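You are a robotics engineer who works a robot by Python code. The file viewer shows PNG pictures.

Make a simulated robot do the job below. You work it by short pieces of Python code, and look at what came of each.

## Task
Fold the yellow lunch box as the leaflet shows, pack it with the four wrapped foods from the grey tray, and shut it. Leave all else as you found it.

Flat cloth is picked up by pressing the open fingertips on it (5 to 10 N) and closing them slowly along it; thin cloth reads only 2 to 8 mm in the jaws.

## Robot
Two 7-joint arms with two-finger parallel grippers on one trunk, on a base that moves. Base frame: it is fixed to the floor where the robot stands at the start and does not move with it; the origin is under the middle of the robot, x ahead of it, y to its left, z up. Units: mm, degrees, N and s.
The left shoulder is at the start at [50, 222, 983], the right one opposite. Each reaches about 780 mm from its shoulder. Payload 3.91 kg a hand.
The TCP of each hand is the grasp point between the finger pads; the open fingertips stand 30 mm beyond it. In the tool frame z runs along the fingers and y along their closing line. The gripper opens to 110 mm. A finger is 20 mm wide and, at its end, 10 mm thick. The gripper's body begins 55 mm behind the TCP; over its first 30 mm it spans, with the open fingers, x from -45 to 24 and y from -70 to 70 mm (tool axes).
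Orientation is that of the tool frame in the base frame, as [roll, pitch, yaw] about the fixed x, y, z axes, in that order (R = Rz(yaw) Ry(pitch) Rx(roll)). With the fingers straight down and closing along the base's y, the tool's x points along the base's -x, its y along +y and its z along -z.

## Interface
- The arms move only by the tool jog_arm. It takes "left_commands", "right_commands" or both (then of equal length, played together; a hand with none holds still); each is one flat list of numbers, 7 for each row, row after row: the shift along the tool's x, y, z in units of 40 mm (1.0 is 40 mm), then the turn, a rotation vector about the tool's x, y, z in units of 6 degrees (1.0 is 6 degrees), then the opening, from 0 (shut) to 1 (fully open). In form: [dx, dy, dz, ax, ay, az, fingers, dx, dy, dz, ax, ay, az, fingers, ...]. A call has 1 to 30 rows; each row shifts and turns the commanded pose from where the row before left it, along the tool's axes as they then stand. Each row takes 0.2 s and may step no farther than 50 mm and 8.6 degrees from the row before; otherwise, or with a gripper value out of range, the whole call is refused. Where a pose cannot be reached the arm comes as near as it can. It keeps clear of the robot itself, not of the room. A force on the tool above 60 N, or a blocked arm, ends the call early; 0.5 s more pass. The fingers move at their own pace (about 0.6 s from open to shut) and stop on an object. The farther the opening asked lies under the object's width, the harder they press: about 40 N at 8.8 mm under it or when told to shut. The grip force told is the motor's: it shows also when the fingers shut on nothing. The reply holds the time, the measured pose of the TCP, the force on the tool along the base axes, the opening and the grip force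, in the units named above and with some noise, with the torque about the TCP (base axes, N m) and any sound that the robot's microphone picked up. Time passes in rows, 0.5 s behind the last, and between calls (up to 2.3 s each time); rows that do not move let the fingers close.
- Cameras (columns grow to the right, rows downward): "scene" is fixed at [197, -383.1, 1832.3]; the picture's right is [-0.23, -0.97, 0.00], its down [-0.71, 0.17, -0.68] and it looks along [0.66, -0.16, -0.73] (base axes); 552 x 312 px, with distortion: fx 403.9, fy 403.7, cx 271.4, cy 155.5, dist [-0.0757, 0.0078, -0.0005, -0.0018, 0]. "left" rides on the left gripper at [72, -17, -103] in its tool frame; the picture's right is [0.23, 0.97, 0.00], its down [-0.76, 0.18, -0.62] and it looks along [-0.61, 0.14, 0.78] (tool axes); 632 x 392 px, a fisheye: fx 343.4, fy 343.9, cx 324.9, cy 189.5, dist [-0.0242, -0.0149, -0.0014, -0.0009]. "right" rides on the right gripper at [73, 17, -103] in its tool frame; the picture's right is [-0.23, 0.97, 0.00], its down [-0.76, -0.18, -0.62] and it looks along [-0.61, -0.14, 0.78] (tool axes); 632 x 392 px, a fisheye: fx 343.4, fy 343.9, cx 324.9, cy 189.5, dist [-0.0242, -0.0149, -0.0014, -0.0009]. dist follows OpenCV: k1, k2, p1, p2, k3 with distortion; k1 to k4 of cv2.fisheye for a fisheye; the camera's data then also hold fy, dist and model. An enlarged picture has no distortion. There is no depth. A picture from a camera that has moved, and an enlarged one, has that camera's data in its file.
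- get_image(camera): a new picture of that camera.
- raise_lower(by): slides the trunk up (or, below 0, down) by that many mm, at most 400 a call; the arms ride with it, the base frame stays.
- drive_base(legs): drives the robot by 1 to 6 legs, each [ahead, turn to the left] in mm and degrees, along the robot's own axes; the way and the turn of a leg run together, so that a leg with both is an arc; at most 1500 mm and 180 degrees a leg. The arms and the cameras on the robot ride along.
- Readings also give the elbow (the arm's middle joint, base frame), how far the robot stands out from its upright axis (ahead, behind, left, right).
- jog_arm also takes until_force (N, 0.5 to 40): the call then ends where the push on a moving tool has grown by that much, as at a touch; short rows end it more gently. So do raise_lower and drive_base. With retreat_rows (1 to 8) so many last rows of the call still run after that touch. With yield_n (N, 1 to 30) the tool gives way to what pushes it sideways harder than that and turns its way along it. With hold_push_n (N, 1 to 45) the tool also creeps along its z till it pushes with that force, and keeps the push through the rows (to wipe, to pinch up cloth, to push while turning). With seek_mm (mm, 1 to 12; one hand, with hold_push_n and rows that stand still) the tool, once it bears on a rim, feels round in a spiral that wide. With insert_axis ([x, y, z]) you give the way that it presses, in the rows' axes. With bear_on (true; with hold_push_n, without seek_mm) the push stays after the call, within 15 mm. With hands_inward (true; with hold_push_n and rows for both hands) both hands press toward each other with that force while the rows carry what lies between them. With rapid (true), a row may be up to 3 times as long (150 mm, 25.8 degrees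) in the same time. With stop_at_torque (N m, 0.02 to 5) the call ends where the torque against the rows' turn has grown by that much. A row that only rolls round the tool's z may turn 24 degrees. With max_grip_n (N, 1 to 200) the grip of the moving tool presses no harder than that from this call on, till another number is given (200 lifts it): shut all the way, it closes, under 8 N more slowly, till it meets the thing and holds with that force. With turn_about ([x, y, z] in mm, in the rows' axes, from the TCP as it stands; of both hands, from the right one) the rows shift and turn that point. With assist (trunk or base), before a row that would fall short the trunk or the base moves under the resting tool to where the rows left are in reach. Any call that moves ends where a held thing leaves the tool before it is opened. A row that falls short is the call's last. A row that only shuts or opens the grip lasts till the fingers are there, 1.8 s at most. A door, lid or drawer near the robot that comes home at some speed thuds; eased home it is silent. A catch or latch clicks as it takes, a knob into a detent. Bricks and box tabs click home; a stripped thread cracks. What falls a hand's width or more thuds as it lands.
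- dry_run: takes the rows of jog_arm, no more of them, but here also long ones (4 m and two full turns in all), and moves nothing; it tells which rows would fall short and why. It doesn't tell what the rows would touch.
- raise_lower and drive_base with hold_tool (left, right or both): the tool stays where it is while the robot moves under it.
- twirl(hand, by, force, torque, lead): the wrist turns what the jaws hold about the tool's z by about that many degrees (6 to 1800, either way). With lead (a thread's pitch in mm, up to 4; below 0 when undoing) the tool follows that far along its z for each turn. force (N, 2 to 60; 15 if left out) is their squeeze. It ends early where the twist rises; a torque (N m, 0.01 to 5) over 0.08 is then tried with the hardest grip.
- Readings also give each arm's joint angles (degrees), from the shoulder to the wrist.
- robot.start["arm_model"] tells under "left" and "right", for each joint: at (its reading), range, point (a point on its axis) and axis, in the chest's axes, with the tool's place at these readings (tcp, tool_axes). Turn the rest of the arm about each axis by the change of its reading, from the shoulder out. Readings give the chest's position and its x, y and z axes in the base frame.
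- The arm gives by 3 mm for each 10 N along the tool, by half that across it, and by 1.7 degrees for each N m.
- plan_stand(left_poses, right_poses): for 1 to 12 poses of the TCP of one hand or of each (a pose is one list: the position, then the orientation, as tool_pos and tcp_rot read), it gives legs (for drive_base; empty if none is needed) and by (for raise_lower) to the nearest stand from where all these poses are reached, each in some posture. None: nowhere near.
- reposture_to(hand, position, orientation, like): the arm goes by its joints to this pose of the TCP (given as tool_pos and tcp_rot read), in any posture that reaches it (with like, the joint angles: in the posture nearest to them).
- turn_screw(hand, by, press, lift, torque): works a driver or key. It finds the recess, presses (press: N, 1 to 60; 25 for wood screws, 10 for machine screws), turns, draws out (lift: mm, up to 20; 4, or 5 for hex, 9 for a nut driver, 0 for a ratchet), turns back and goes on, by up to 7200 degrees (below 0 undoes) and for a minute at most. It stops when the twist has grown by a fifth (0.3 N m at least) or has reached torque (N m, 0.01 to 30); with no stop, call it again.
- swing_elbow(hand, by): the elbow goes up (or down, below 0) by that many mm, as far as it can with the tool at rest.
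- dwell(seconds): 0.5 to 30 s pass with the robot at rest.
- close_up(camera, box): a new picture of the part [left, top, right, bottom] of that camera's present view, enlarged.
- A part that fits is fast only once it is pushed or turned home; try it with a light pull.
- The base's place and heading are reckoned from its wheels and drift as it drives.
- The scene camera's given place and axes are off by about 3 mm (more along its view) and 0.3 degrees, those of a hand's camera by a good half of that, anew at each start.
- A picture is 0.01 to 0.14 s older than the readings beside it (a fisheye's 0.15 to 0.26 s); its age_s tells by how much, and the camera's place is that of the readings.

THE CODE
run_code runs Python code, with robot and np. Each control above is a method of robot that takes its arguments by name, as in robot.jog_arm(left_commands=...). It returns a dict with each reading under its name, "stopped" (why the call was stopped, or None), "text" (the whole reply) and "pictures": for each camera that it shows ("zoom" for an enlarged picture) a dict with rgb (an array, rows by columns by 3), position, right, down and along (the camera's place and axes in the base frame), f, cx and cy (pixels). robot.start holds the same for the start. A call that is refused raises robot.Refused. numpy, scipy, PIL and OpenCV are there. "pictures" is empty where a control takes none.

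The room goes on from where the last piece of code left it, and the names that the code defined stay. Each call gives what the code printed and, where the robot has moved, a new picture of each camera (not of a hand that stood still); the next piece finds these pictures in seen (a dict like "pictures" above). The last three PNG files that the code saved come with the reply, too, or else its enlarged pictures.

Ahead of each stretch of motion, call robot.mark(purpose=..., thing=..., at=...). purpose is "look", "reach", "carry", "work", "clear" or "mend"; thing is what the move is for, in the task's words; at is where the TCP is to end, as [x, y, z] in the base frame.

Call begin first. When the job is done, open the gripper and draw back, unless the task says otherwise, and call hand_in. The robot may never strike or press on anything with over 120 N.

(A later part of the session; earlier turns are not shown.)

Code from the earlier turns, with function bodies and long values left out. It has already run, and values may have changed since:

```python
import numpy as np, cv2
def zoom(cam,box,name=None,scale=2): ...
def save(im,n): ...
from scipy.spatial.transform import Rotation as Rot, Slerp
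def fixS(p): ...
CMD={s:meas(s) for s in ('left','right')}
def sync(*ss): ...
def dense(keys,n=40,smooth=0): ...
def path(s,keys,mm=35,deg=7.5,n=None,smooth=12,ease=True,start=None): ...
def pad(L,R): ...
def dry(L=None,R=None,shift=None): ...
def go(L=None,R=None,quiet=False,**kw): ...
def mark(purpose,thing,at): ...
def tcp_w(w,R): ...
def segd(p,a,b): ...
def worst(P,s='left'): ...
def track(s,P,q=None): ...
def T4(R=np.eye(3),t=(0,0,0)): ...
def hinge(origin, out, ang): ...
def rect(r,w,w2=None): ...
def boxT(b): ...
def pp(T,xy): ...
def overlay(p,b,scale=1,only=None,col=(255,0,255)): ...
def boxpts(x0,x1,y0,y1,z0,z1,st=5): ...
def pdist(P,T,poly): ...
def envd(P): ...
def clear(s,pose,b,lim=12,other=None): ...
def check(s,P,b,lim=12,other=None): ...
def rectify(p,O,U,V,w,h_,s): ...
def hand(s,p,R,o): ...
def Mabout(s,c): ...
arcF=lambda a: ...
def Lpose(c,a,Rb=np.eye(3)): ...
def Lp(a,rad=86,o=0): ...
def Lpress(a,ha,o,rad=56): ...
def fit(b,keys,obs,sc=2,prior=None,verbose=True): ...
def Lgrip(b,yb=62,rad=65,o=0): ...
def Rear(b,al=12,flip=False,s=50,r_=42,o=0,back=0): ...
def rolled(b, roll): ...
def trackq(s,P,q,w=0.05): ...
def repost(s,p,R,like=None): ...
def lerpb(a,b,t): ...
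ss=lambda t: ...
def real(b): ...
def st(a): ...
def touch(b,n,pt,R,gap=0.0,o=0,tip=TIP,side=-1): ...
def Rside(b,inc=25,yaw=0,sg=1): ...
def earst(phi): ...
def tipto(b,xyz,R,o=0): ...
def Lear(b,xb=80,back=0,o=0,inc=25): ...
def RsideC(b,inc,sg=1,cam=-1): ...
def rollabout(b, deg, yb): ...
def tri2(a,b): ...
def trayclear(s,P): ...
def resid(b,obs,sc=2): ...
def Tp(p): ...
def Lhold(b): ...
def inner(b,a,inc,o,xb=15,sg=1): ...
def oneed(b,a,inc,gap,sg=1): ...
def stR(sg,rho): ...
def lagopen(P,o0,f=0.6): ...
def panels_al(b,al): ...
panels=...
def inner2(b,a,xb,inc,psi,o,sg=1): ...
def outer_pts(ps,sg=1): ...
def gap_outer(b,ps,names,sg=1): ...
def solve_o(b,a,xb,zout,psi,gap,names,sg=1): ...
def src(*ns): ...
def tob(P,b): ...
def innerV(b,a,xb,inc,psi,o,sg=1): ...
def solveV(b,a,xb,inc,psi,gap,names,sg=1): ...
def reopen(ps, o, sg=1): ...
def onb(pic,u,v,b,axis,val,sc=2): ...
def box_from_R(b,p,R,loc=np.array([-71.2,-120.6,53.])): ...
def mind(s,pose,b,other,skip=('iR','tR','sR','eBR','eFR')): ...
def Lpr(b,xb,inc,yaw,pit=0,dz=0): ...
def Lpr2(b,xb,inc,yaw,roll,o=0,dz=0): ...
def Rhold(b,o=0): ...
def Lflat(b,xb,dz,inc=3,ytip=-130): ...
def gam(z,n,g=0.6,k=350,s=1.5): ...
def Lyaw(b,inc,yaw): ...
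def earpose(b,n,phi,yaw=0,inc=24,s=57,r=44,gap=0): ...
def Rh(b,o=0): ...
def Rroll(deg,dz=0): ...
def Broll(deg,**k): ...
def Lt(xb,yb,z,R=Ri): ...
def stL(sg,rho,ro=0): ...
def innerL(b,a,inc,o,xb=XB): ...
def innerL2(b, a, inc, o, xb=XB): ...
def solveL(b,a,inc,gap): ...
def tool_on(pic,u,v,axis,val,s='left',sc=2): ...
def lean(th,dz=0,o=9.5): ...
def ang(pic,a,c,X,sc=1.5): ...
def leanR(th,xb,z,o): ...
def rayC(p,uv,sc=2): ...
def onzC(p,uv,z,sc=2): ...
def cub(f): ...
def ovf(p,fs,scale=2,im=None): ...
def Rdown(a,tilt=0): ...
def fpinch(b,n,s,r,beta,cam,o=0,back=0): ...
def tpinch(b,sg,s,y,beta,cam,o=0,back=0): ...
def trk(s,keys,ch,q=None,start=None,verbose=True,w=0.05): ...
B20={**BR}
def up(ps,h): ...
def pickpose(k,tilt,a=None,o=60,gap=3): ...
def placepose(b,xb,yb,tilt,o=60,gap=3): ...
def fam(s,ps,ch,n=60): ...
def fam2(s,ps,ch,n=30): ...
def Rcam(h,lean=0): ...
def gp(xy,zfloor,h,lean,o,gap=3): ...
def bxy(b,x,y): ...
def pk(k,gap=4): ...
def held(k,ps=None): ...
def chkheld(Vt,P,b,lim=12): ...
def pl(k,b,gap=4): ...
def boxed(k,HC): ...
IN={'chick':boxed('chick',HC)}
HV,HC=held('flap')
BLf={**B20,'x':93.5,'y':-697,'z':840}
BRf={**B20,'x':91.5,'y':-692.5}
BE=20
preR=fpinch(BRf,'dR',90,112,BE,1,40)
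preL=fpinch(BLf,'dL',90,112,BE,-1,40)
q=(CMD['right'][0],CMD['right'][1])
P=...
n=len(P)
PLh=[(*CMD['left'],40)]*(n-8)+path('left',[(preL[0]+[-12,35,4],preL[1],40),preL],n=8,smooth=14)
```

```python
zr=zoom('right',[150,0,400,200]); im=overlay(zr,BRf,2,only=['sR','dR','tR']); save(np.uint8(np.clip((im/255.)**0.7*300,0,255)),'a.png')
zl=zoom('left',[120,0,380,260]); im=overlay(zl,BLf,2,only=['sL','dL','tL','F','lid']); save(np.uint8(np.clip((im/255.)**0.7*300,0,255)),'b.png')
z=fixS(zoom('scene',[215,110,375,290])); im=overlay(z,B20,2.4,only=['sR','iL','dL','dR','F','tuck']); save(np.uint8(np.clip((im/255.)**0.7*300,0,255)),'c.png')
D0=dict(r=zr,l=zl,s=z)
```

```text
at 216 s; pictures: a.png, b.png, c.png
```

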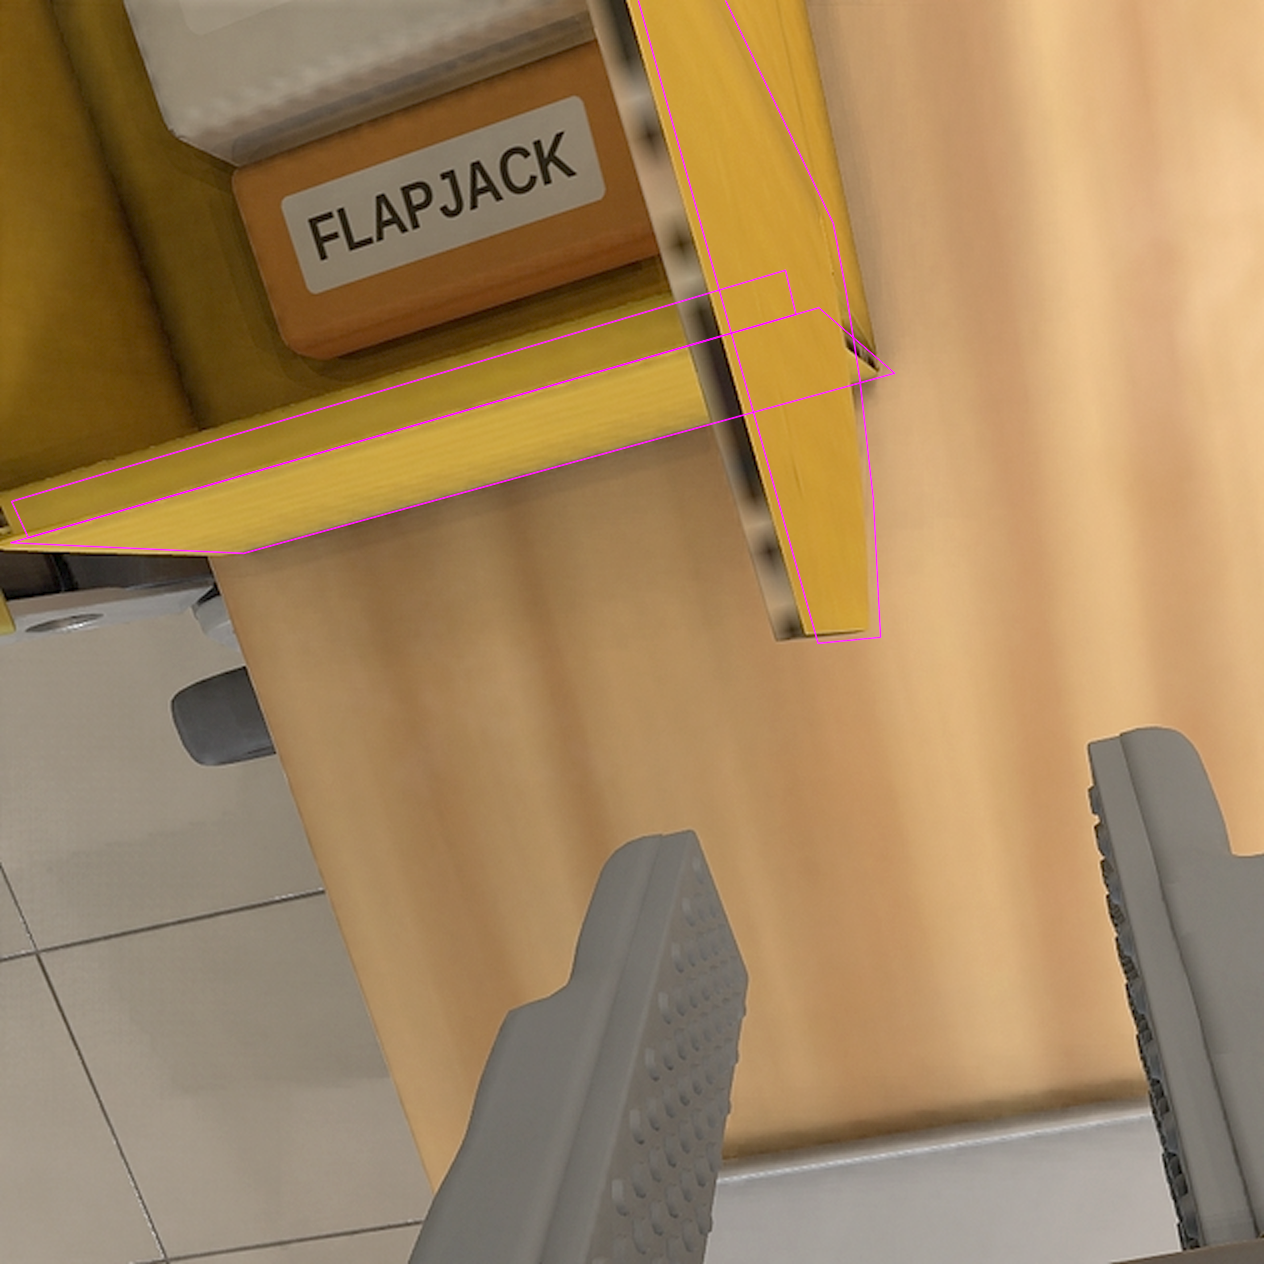

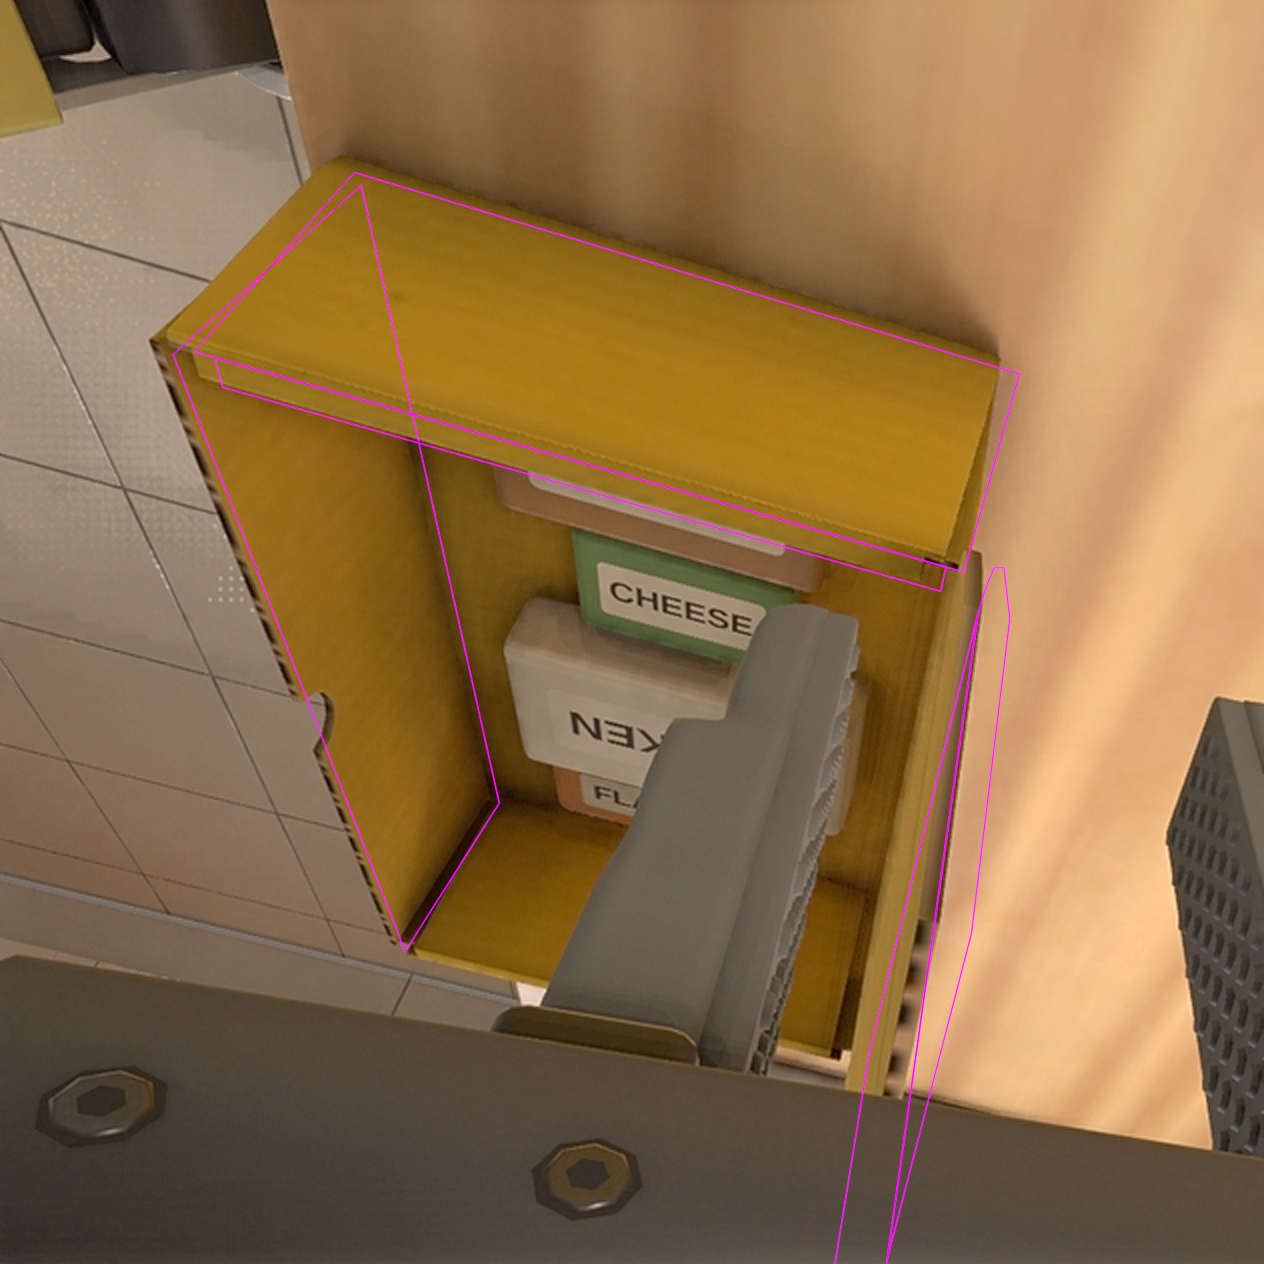

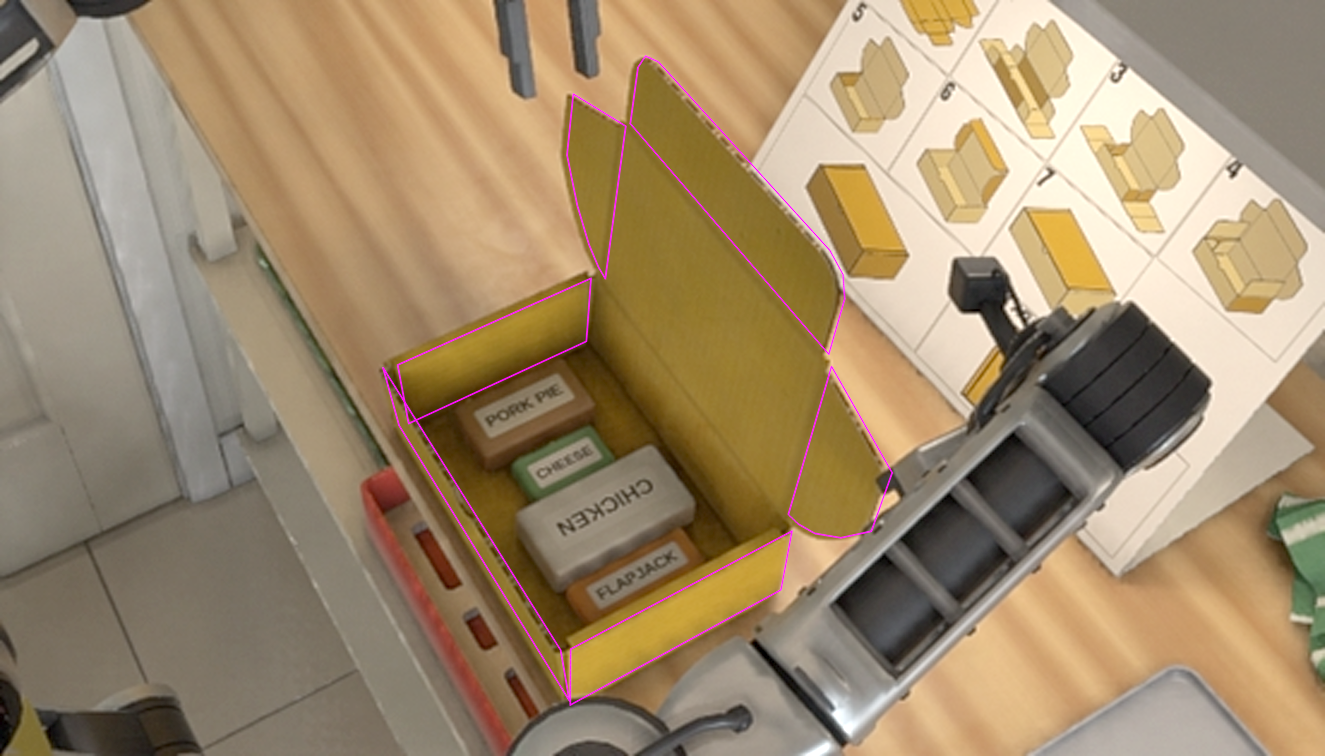

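```python
PN=panels(BRf); print(PN['sR'][1], np.round(tob(pp(PN['sR'][0],PN['sR'][1]),BRf)), np.round(tob(pp(PN['sL'][0],PN['sL'][1]),BRf)))
print(np.round(tob(pp(PN['F'][0],PN['F'][1]),BRf)))
obR=[(zr,(791,636),'dR',(64.5,126)),(zr,(867,628),'dR',(64.5,68),-1.4),(zr,(613,0),'dR',((0,149.5),(64.5,126)))]
resid(BRf,obR[:2])
obL=[(zl,(932,922),'dL',(64.5,-126)),(zl,(905,1090),'dL',((0,-149.5),(64.5,-126)))]
resid(BLf,obL[:1])
for uv,pt in (((338,157),(-81,125.6,-1)),((999,357),(81,125.6,-1)),((167,335),(-81,125.6,73.5)),((942,555),(81,125.6,73.5))):
    o,d=rayC(zl,uv); V=(boxT(BLf)@[*pt,1])[:3]; print(uv,np.round(o+d*((V-o)@d)-V,1), np.round(onzC(zl,uv,V[2])-V,1))
```

```text
[(0, -81), (73.5, -81), (73.5, 81), (0, 81)] [[ -81. -124.    0.]
 [ -81. -124.   74.]
 [  81. -124.   74.]
 [  81. -124.    0.]] [[ 81. 124.   0.]
 [ 81. 124.  74.]
 [-81. 124.  74.]
 [-81. 124.   0.]]
[[ -80.  122.    0.]
 [ -86.  121.   73.]
 [ -86. -121.   73.]
 [ -80. -121.    0.]]
(791, 636) dR (64.5, 126) [-2.1  1.1  0.6]
(867, 628) dR (64.5, 68) [-2.8  1.4  0.6]
(932, 922) dL (64.5, -126) [-5.3 -0.  -0.1]
(338, 157) [-3.   1.1  1.1] [-3.7  0.4  0. ]
(999, 357) [-5.7  0.6 -0.1] [-5.7  0.7  0. ]
(167, 335) [-3.6  1.9  1.2] [-4.6  0.8  0. ]
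(942, 555) [-5.3  1.  -0.5] [-5.2  1.4  0. ]
at 216 s; pictures: none, as the robot has not moved
```

```python
BRf={**BRf,'x':89.2,'y':-691.3,'z':839.2}; BLf={**BLf,'x':88.3,'y':-696,'z':840,'yaw':-0.2}
sync()
SP,RP=42,106
gR=fpinch(BRf,'dR',SP,RP,BE,1,24); gL=fpinch(BLf,'dL',SP,RP,BE,-1,24)
mR=fpinch(BRf,'dR',78,111,BE,1,36); mL=fpinch(BLf,'dL',78,111,BE,-1,36)
PR=path('right',[mR,gR],n=4,smooth=6); PLh=path('left',[mL,gL],n=4,smooth=6)
PR+=[(gR[0],gR[1],0)]; PLh+=[(gL[0],gL[1],0)]
check('right',PR[:-1],BRf,10); check('left',PLh[:-1],BLf,10)
def dust(d,l): 
    bR={**BRf,'dR':d,'dL':d,'lid':l}; bL={**BLf,'dL':d,'dR':d,'lid':l}
    return fpinch(bL,'dL',SP,RP,BE,-1,0),fpinch(bR,'dR',SP,RP,BE,1,0),bL,bR
seq=[(d,0) for d in np.linspace(0,92,14)[1:]]+[(91,l) for l in np.linspace(0,32,7)[1:]]
FL=[dust(*s) for s in seq]
for i,(l_,r_,bL,bR) in enumerate(FL):
    a=[x for x in clear('left',l_,bL,14,r_) if not x.startswith(('f+/d','f-/d'))]; b=[x for x in clear('right',r_,bR,14) if not x.startswith(('f+/d','f-/d'))]
    if a or b: print(seq[i],a,b)
dry(L=PLh+[f[0] for f in FL],R=PR+[f[1] for f in FL])
```

```text
dry: every row is in reach
at 216 s; pictures: scene
```

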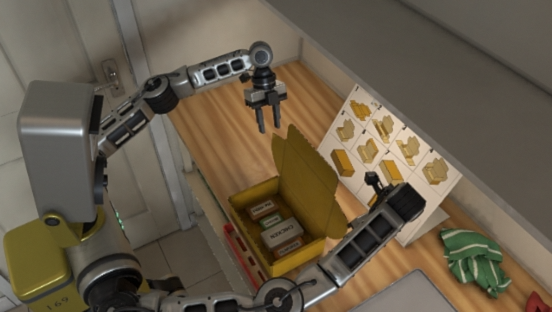

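```python
mark('reach',"the lid's two side flaps",gR[0])
rr=go(L=PLh,R=PR,max_grip_n=15)
```

```text
t 220.0 stopped None
L p [ 187.6 -531.2 1044.9] err [ 1.5 -0.2 -1.1] [0.2 0.  0.1] F [0.  0.1 0.4] T [0.01, -0.0, -0.02] open 2.4 17.0 
   q [107, 10, -94, 38, 121, -97, -59] elbow [ -57. -359. 1159.]
R p [ 184.3 -857.3 1046.2] err [-1.6 -0.4  1. ] [-0.2  0.  -0.4] F [0.3 0.1 0.4] T [-0.02, -0.05, -0.01] open 2.5 18.3 
   q [100, 32, -74, 47, -77, 108, -65] elbow [ -66. -980. 1125.]
  > left joints allow a turn about the tool's z of: [110.0, -240.0]
  > right joints allow a turn about the tool's z of: [240.0, -100.0]
  > stops so far: 1, the hardest at 67 N
at 220 s; pictures: scene, right, left
```

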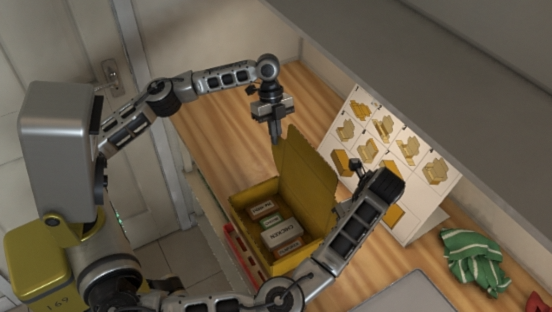

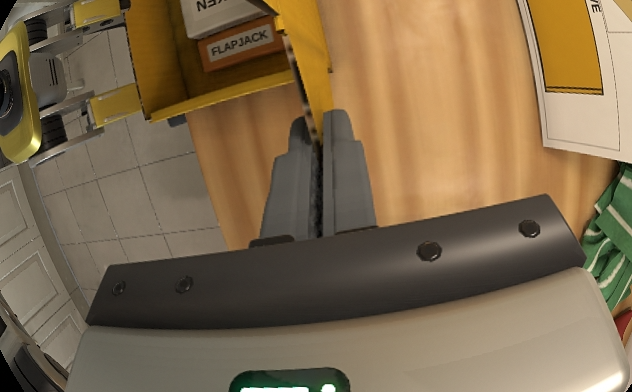

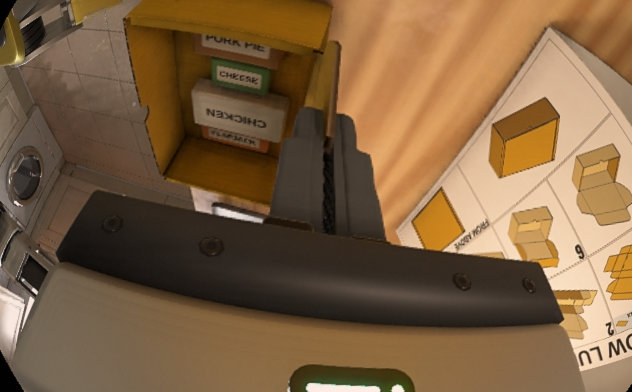

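```python
ds=[4,10.5,17.5,25,32.5,40,47.5,55,62.5,70,77,83.5,89,92]
FL=[dust(d,0) for d in ds]
mark('work',"fold the lid's two side flaps in",FL[-1][1][0])
rr=go(L=[f[0] for f in FL],R=[f[1] for f in FL])
```

```text
t 223.2 stopped None
L p [ 131.  -582.7 1048.4] err [-3.   2.3 -1.9] [-0.1 -0.1  0.4] F [-0.7  2.3  0.5] T [0.05, -0.02, 0.05] open 2.3 17.3 
   q [124, 11, -111, 76, 112, -79, 59] elbow [ -94. -356. 1235.]
R p [ 132.8 -802.1 1050.3] err [-1.3  0.5  0.8] [-0.1  0.  -0.6] F [ 0.6 -3.4 -0.2] T [-0.01, 0.08, -0.08] open 2.5 17.3 
   q [107, 39, -84, 90, -90, 98, 55] elbow [  -90. -1012.  1146.]
  > left joints allow a turn about the tool's z of: [230.0, -130.0]
  > right joints allow a turn about the tool's z of: [110.0, -220.0]
  > stops so far: 1, the hardest at 67 N
at 223 s; pictures: scene, right, left
```

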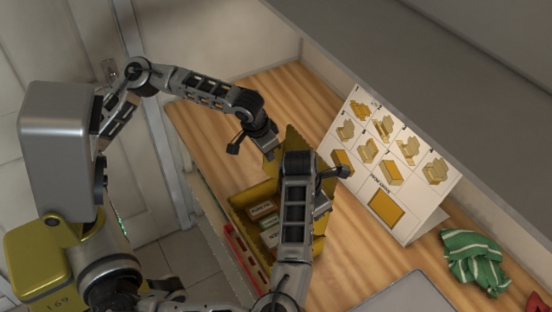

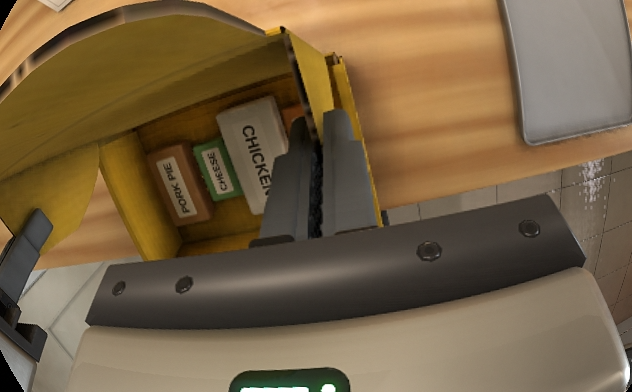

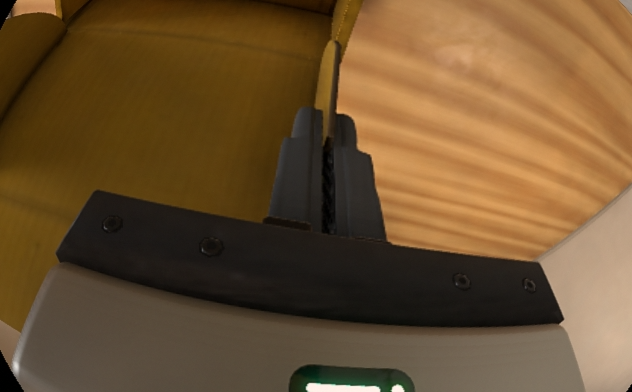

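```python
l_,r_,bL,bR=FL[-1]
zr=zoom('right',[230,0,420,190]); im=overlay(zr,bR,2,only=['sR','dR','tR']); save(np.uint8(np.clip((im/255.)**0.7*300,0,255)),'a.png')
zr2=zoom('right',[0,60,230,290]); im=overlay(zr2,bR,2,only=['sL','dL','tL','iL']); save(np.uint8(np.clip((im/255.)**0.7*330,0,255)),'b.png')
zl=zoom('left',[250,0,410,160]); im=overlay(zl,bL,2,only=['sL','dL','tL']); save(np.uint8(np.clip((im/255.)**0.6*380,0,255)),'c.png')
```

```text
at 223 s; pictures: a.png, b.png, c.png
```

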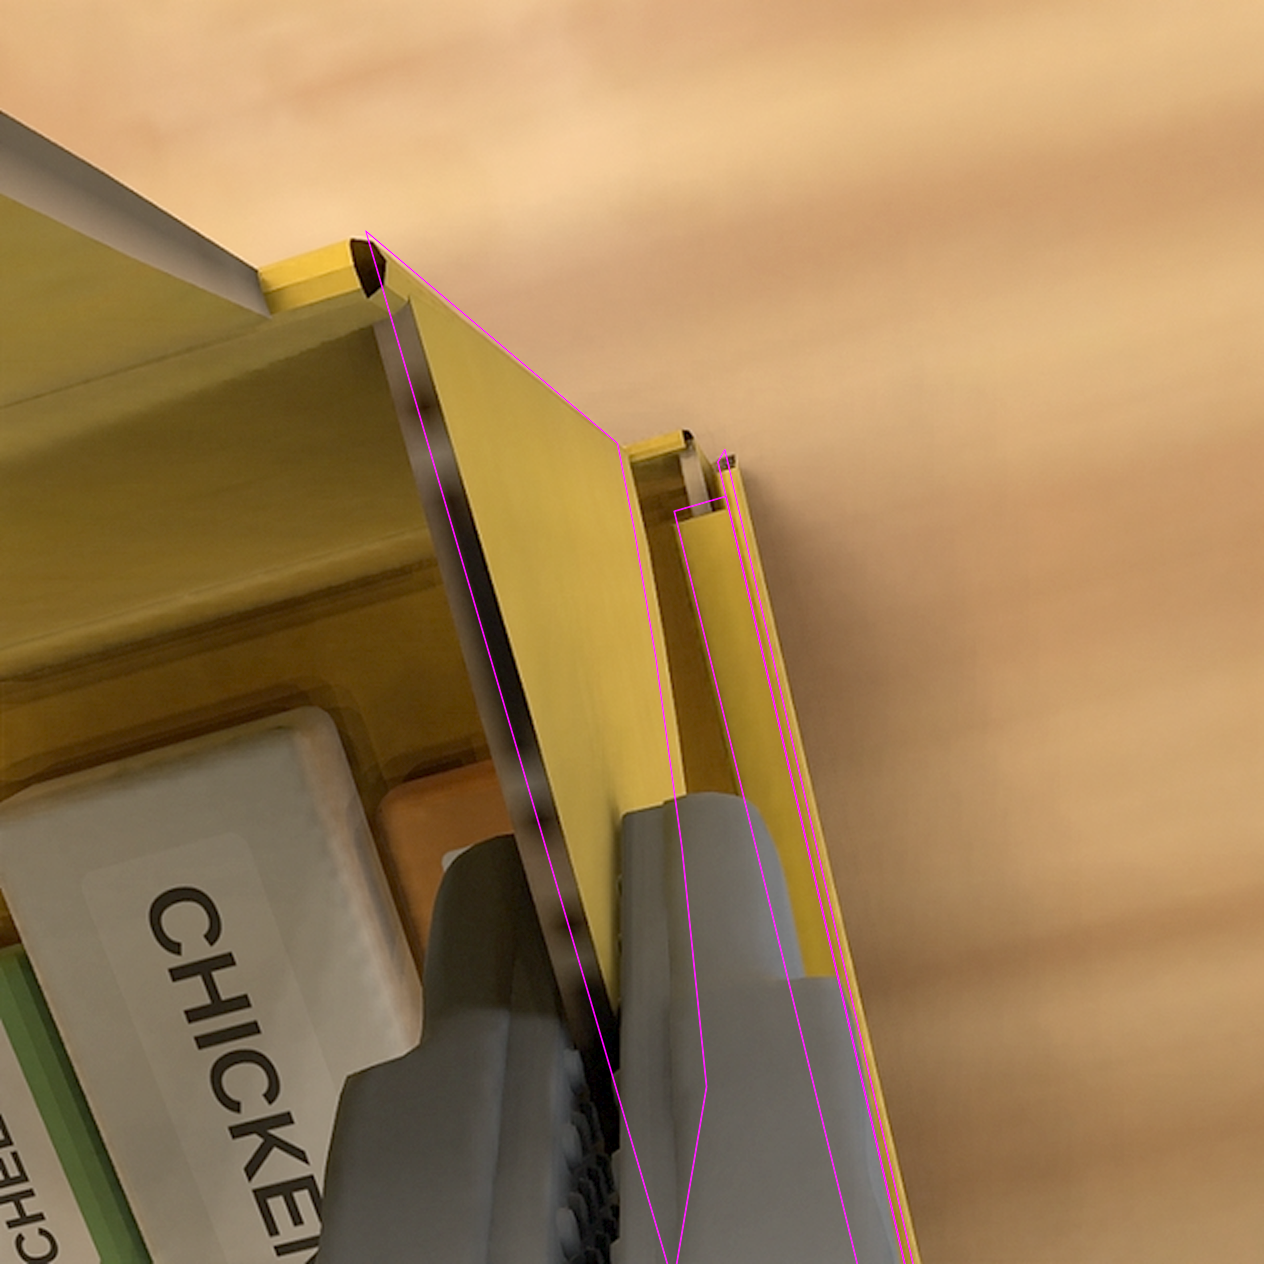

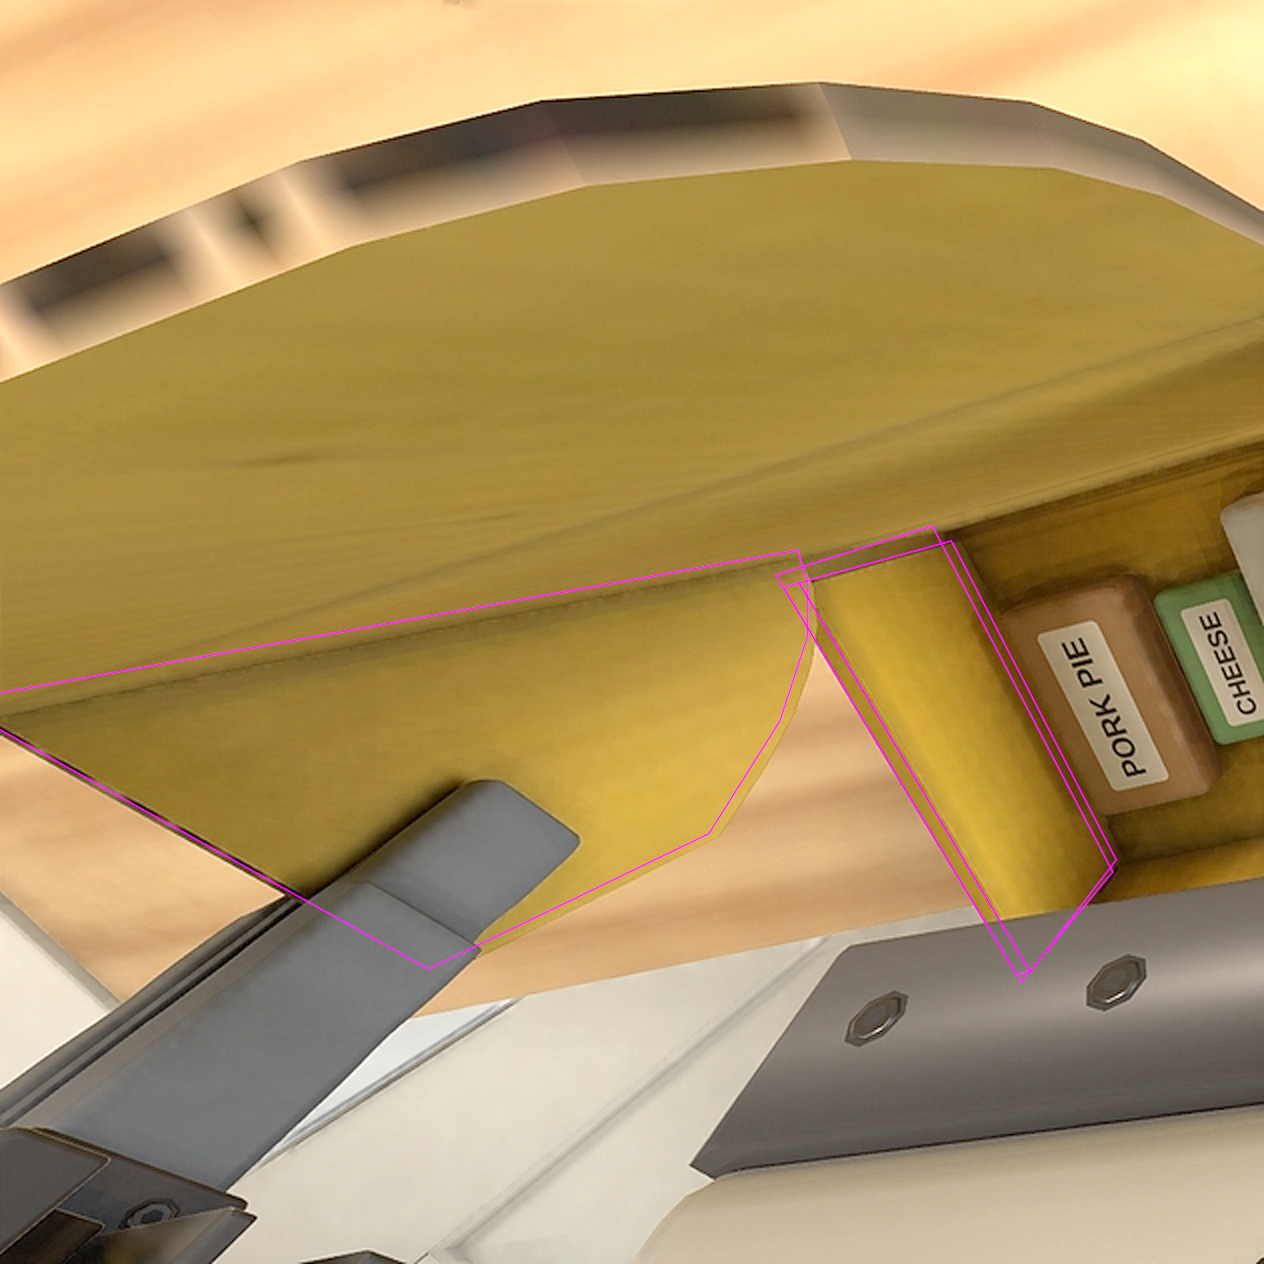

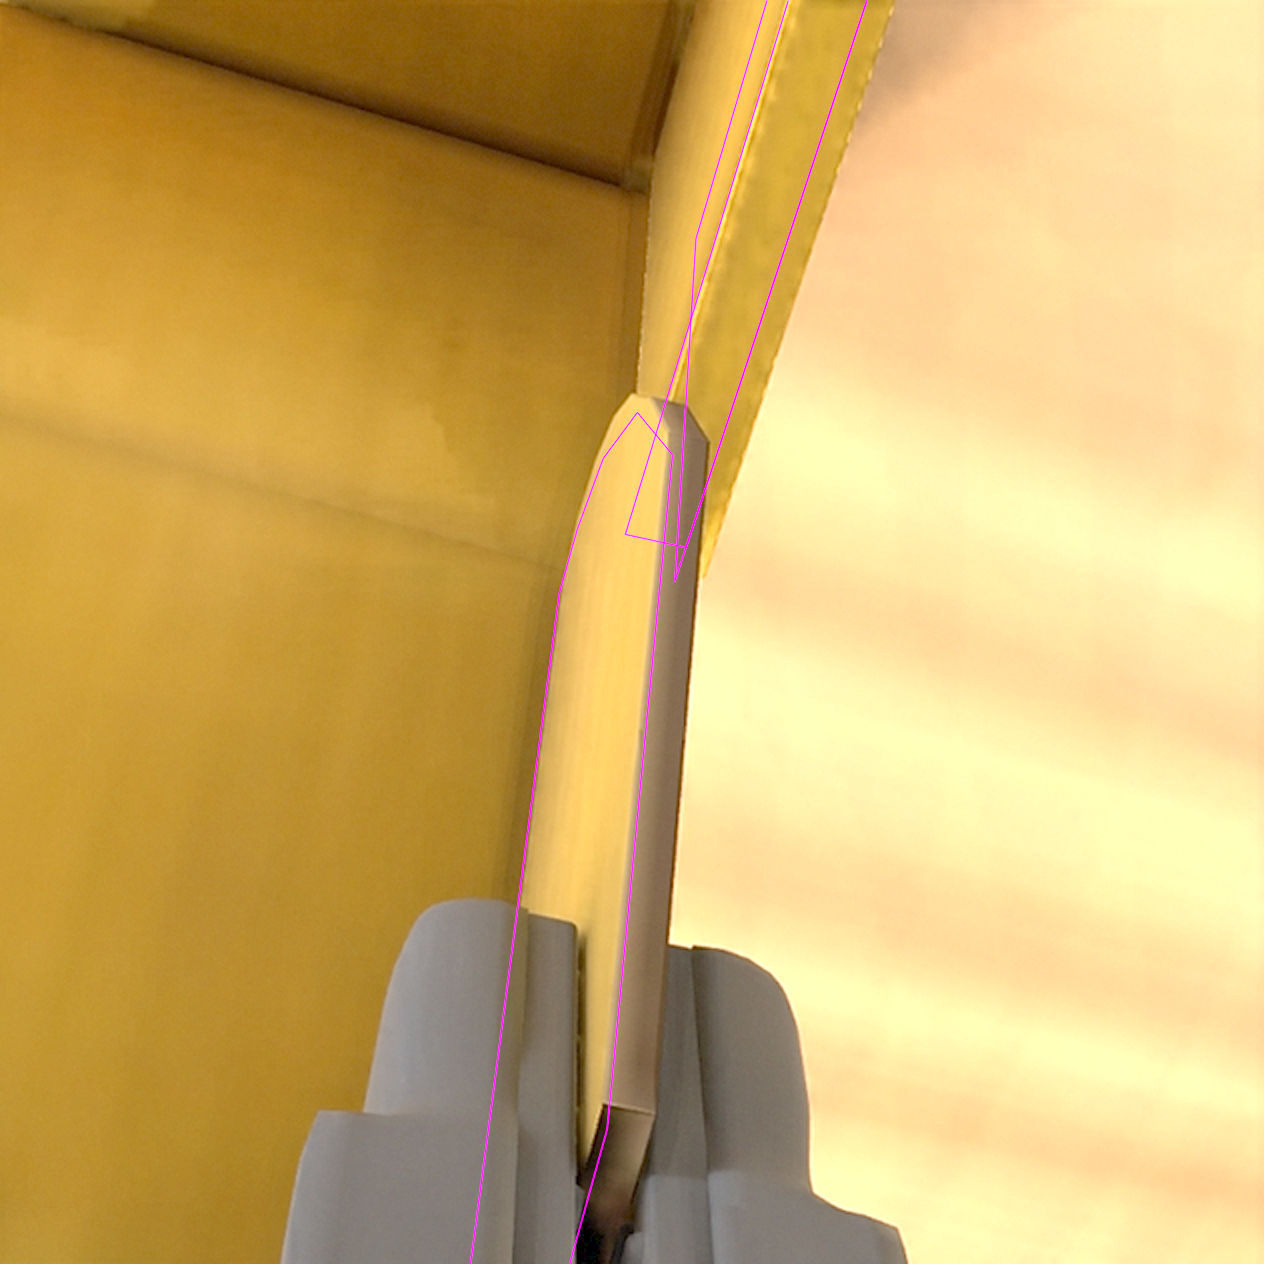

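```python
FL=[dust(d,l) for d,l in ((92,3),(92,9),(91.5,15.5),(91,22),(90.5,28),(90,32),(90,34))]
dry(L=[f[0] for f in FL],R=[f[1] for f in FL])
mark('work',"swing the lid down, side flaps into the box",FL[-1][1][0])
rr=go(L=[f[0] for f in FL],R=[f[1] for f in FL])
```

```text
dry: every row is in reach
t 225.3 stopped None
L p [  61.5 -582.2 1004.6] err [-2.2  0.7  0.7] [ 0.1 -0.2  0.4] F [0.6 3.4 3.6] T [0.03, 0.07, 0.13] open 2.3 17.7 
   q [137, 14, -122, 122, 68, -63, 113] elbow [-133. -338. 1283.]
R p [  63.  -806.  1005.2] err [-0.8 -1.8  2.1] [ 0.3 -0.3 -0.1] F [-0.7 -4.6 -0.1] T [0.13, -0.12, -0.05] open 2.5 17.3 
   q [101, 58, -88, 136, -127, 85, 81] elbow [ -149. -1082.  1104.]
  > left joints allow a turn about the tool's z of: [300.0, -100.0]
  > right joints allow a turn about the tool's z of: [120.0, -270.0]
  > stops so far: 1, the hardest at 67 N
at 225 s; pictures: scene, right, left
```

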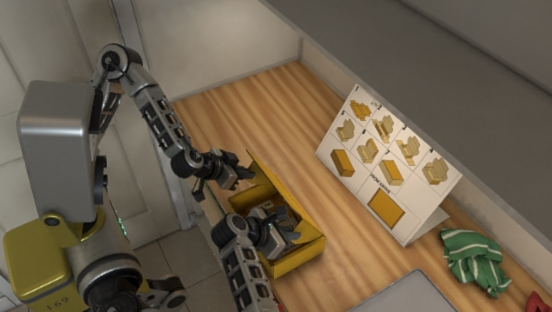

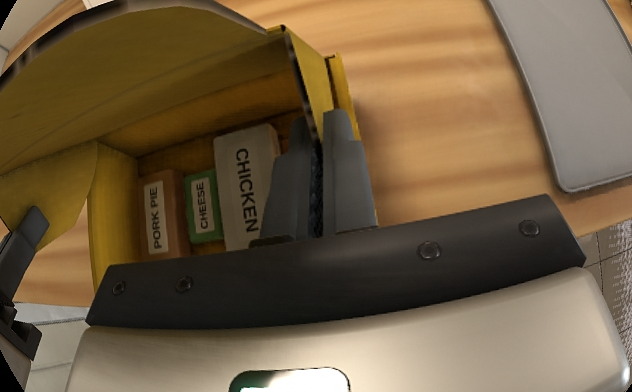

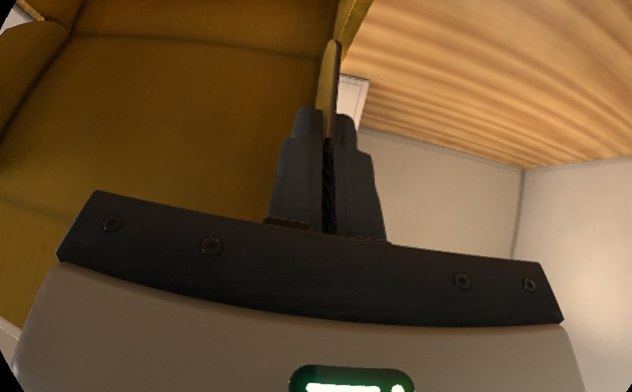

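```python
l_,r_,bL,bR=FL[-1]
zr=zoom('right',[230,0,420,190]); im=overlay(zr,bR,2,only=['sR','dR','tR','tuck','lid']); save(np.uint8(np.clip((im/255.)**0.7*300,0,255)),'a.png')
zr2=zoom('right',[0,20,260,290]); im=overlay(zr2,bR,2,only=['dL','iL','tuck']); save(np.uint8(np.clip((im/255.)**0.7*330,0,255)),'b.png')
z=fixS(zoom('scene',[205,135,345,285])); im=overlay(z,{**bR,'x':92.6,'y':-693.7},2.4,only=['sR','iL','dL','dR','F','tuck','lid']); save(np.uint8(np.clip((im/255.)**0.7*300,0,255)),'c.png')
D1=dict(r=zr,r2=zr2,s=z)
```

```text
at 225 s; pictures: a.png, b.png, c.png
```

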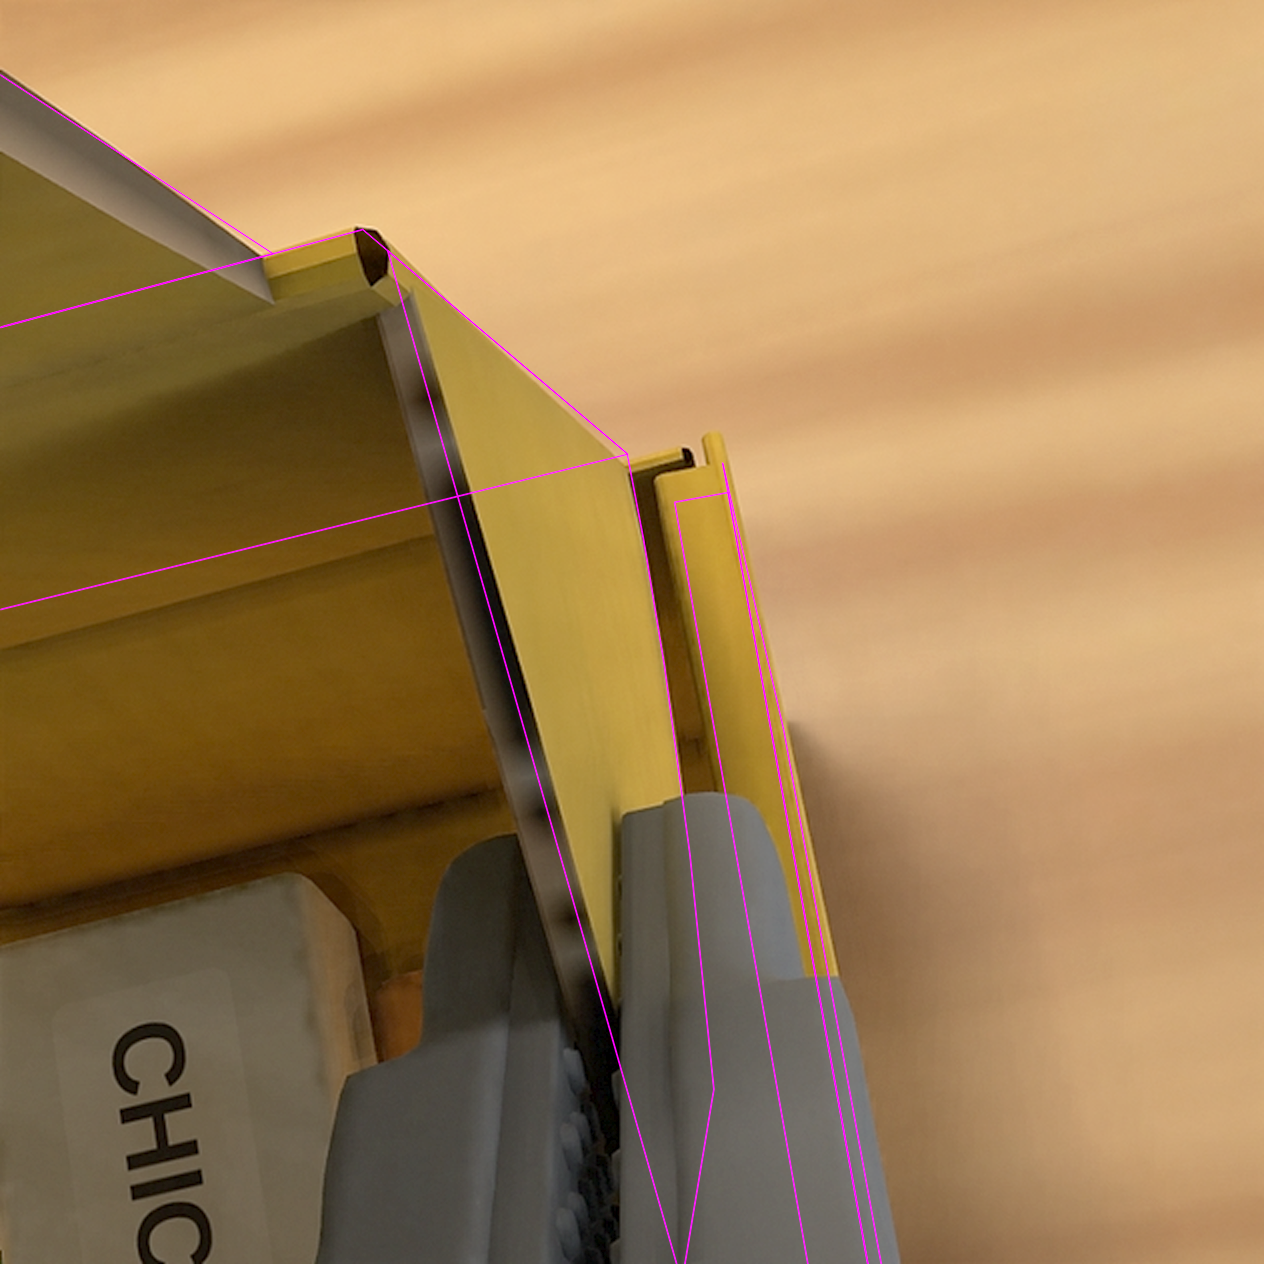

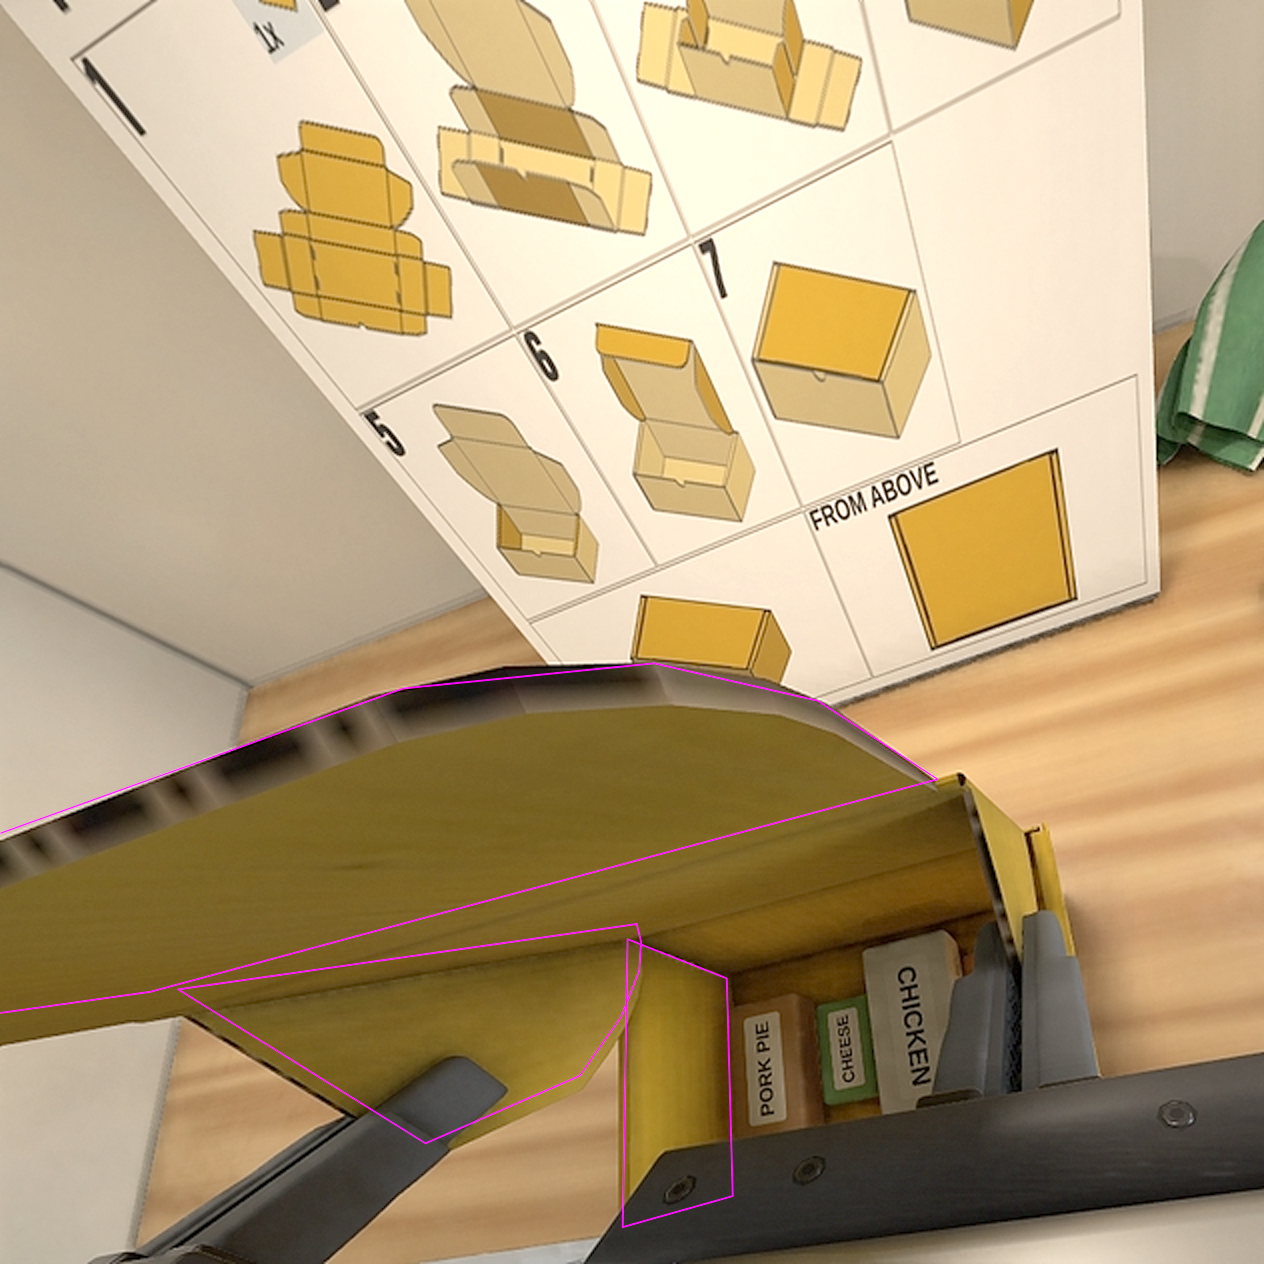

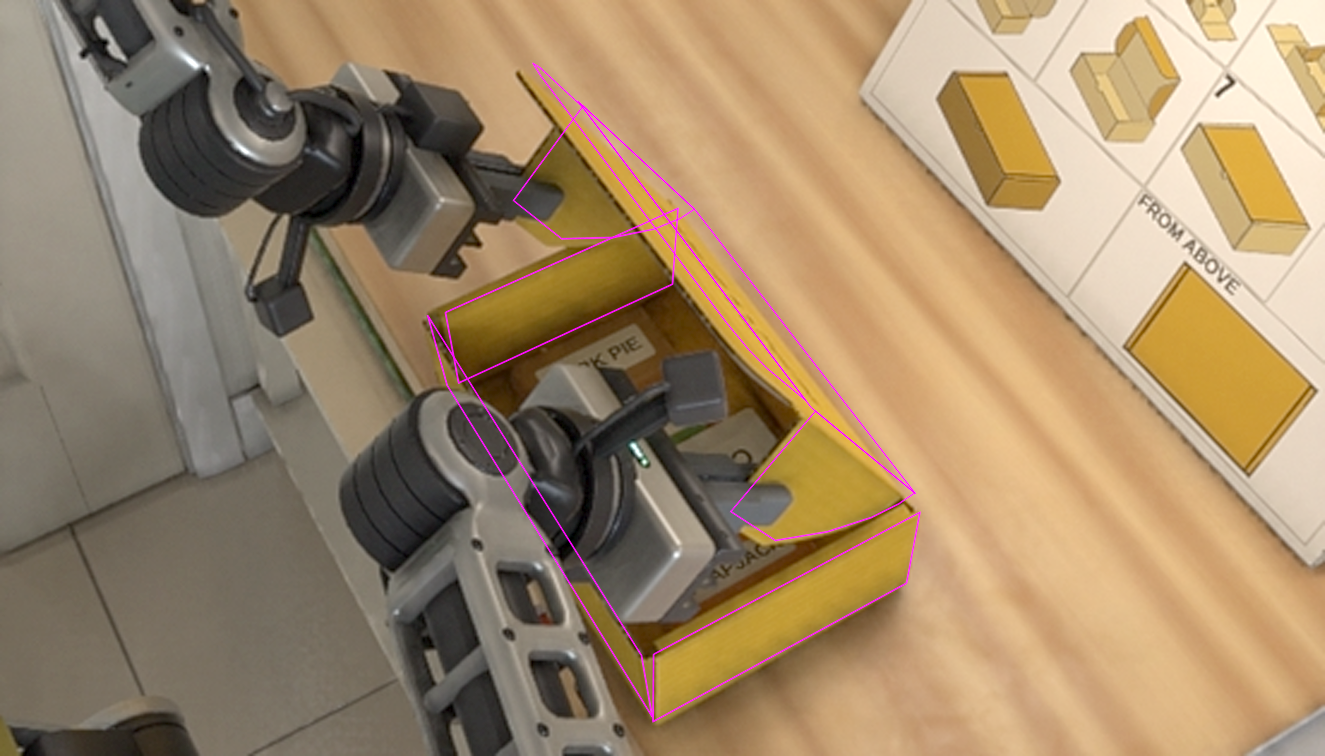

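```python
ob=[(zr,(372,257),'lid',(155.5,-113)),(zr,(268,280),'tuck',(0,-108.5)),(zr,(688,457),'B',(71.5,-121)),(zr2,(655,684),'tuck',(62,-102.5)),(zr,(0,112),'tuck',((0,-108.5),(48,-108.5)))]
print(np.round(tob(pp(panels(bR)['B'][0],(71.5,-121)),bR)))
resid(bR,ob[:4])
bR1=fit(bR,['B','lid','y'],[ob[0],ob[1],ob[2],ob[4]])
ST_,TY=39,93.5
tp=tpinch(bR1,-1,ST_,TY,90,-1,30); tpre=tpinch(bR1,-1,ST_,TY,90,-1,30,back=36)
p0,R0=CMD['right']
P=[(p0,R0,24),(p0-4*R0[:,2],R0,24)]
k1=(p0-40*R0[:,2]+[0,-4,0],R0,24)
Rm=Rot.from_matrix(R0)*Rot.from_rotvec(Rot.from_matrix(R0.T@tpre[1]).as_rotvec()*0.3); 
k2=(p0-50*R0[:,2]+[8,-52,8],Rm.as_matrix(),28)
P+=path('right',[k1,k2,tpre],mm=28,deg=8.2,smooth=12,start=P[-1])
bs={**bR1,'dR':84}
check('right',P[2:],bs,10,other=(*CMD['left'],3)); print(len(P),tpre[0]); dry(R=P)
```

```text
[[  86. -121.   71.]]
(372, 257) lid (155.5, -113) [-0.9 -0.1 -0.8]
(268, 280) tuck (0, -108.5) [-0.9  0.6 -0.6]
(688, 457) B (71.5, -121) [-1.2  0.9 -0.7]
(655, 684) tuck (62, -102.5) [-1.   0.6 -0.7]
{'B': 86.6, 'lid': 32.5, 'y': -691.0} rms 0.26 max 0.5
0 [  50. -806. 1015.] f+/dR:8
21 [  78.3 -850.5 1081.5]
dry: every row is in reach
at 225 s; pictures: scene
```

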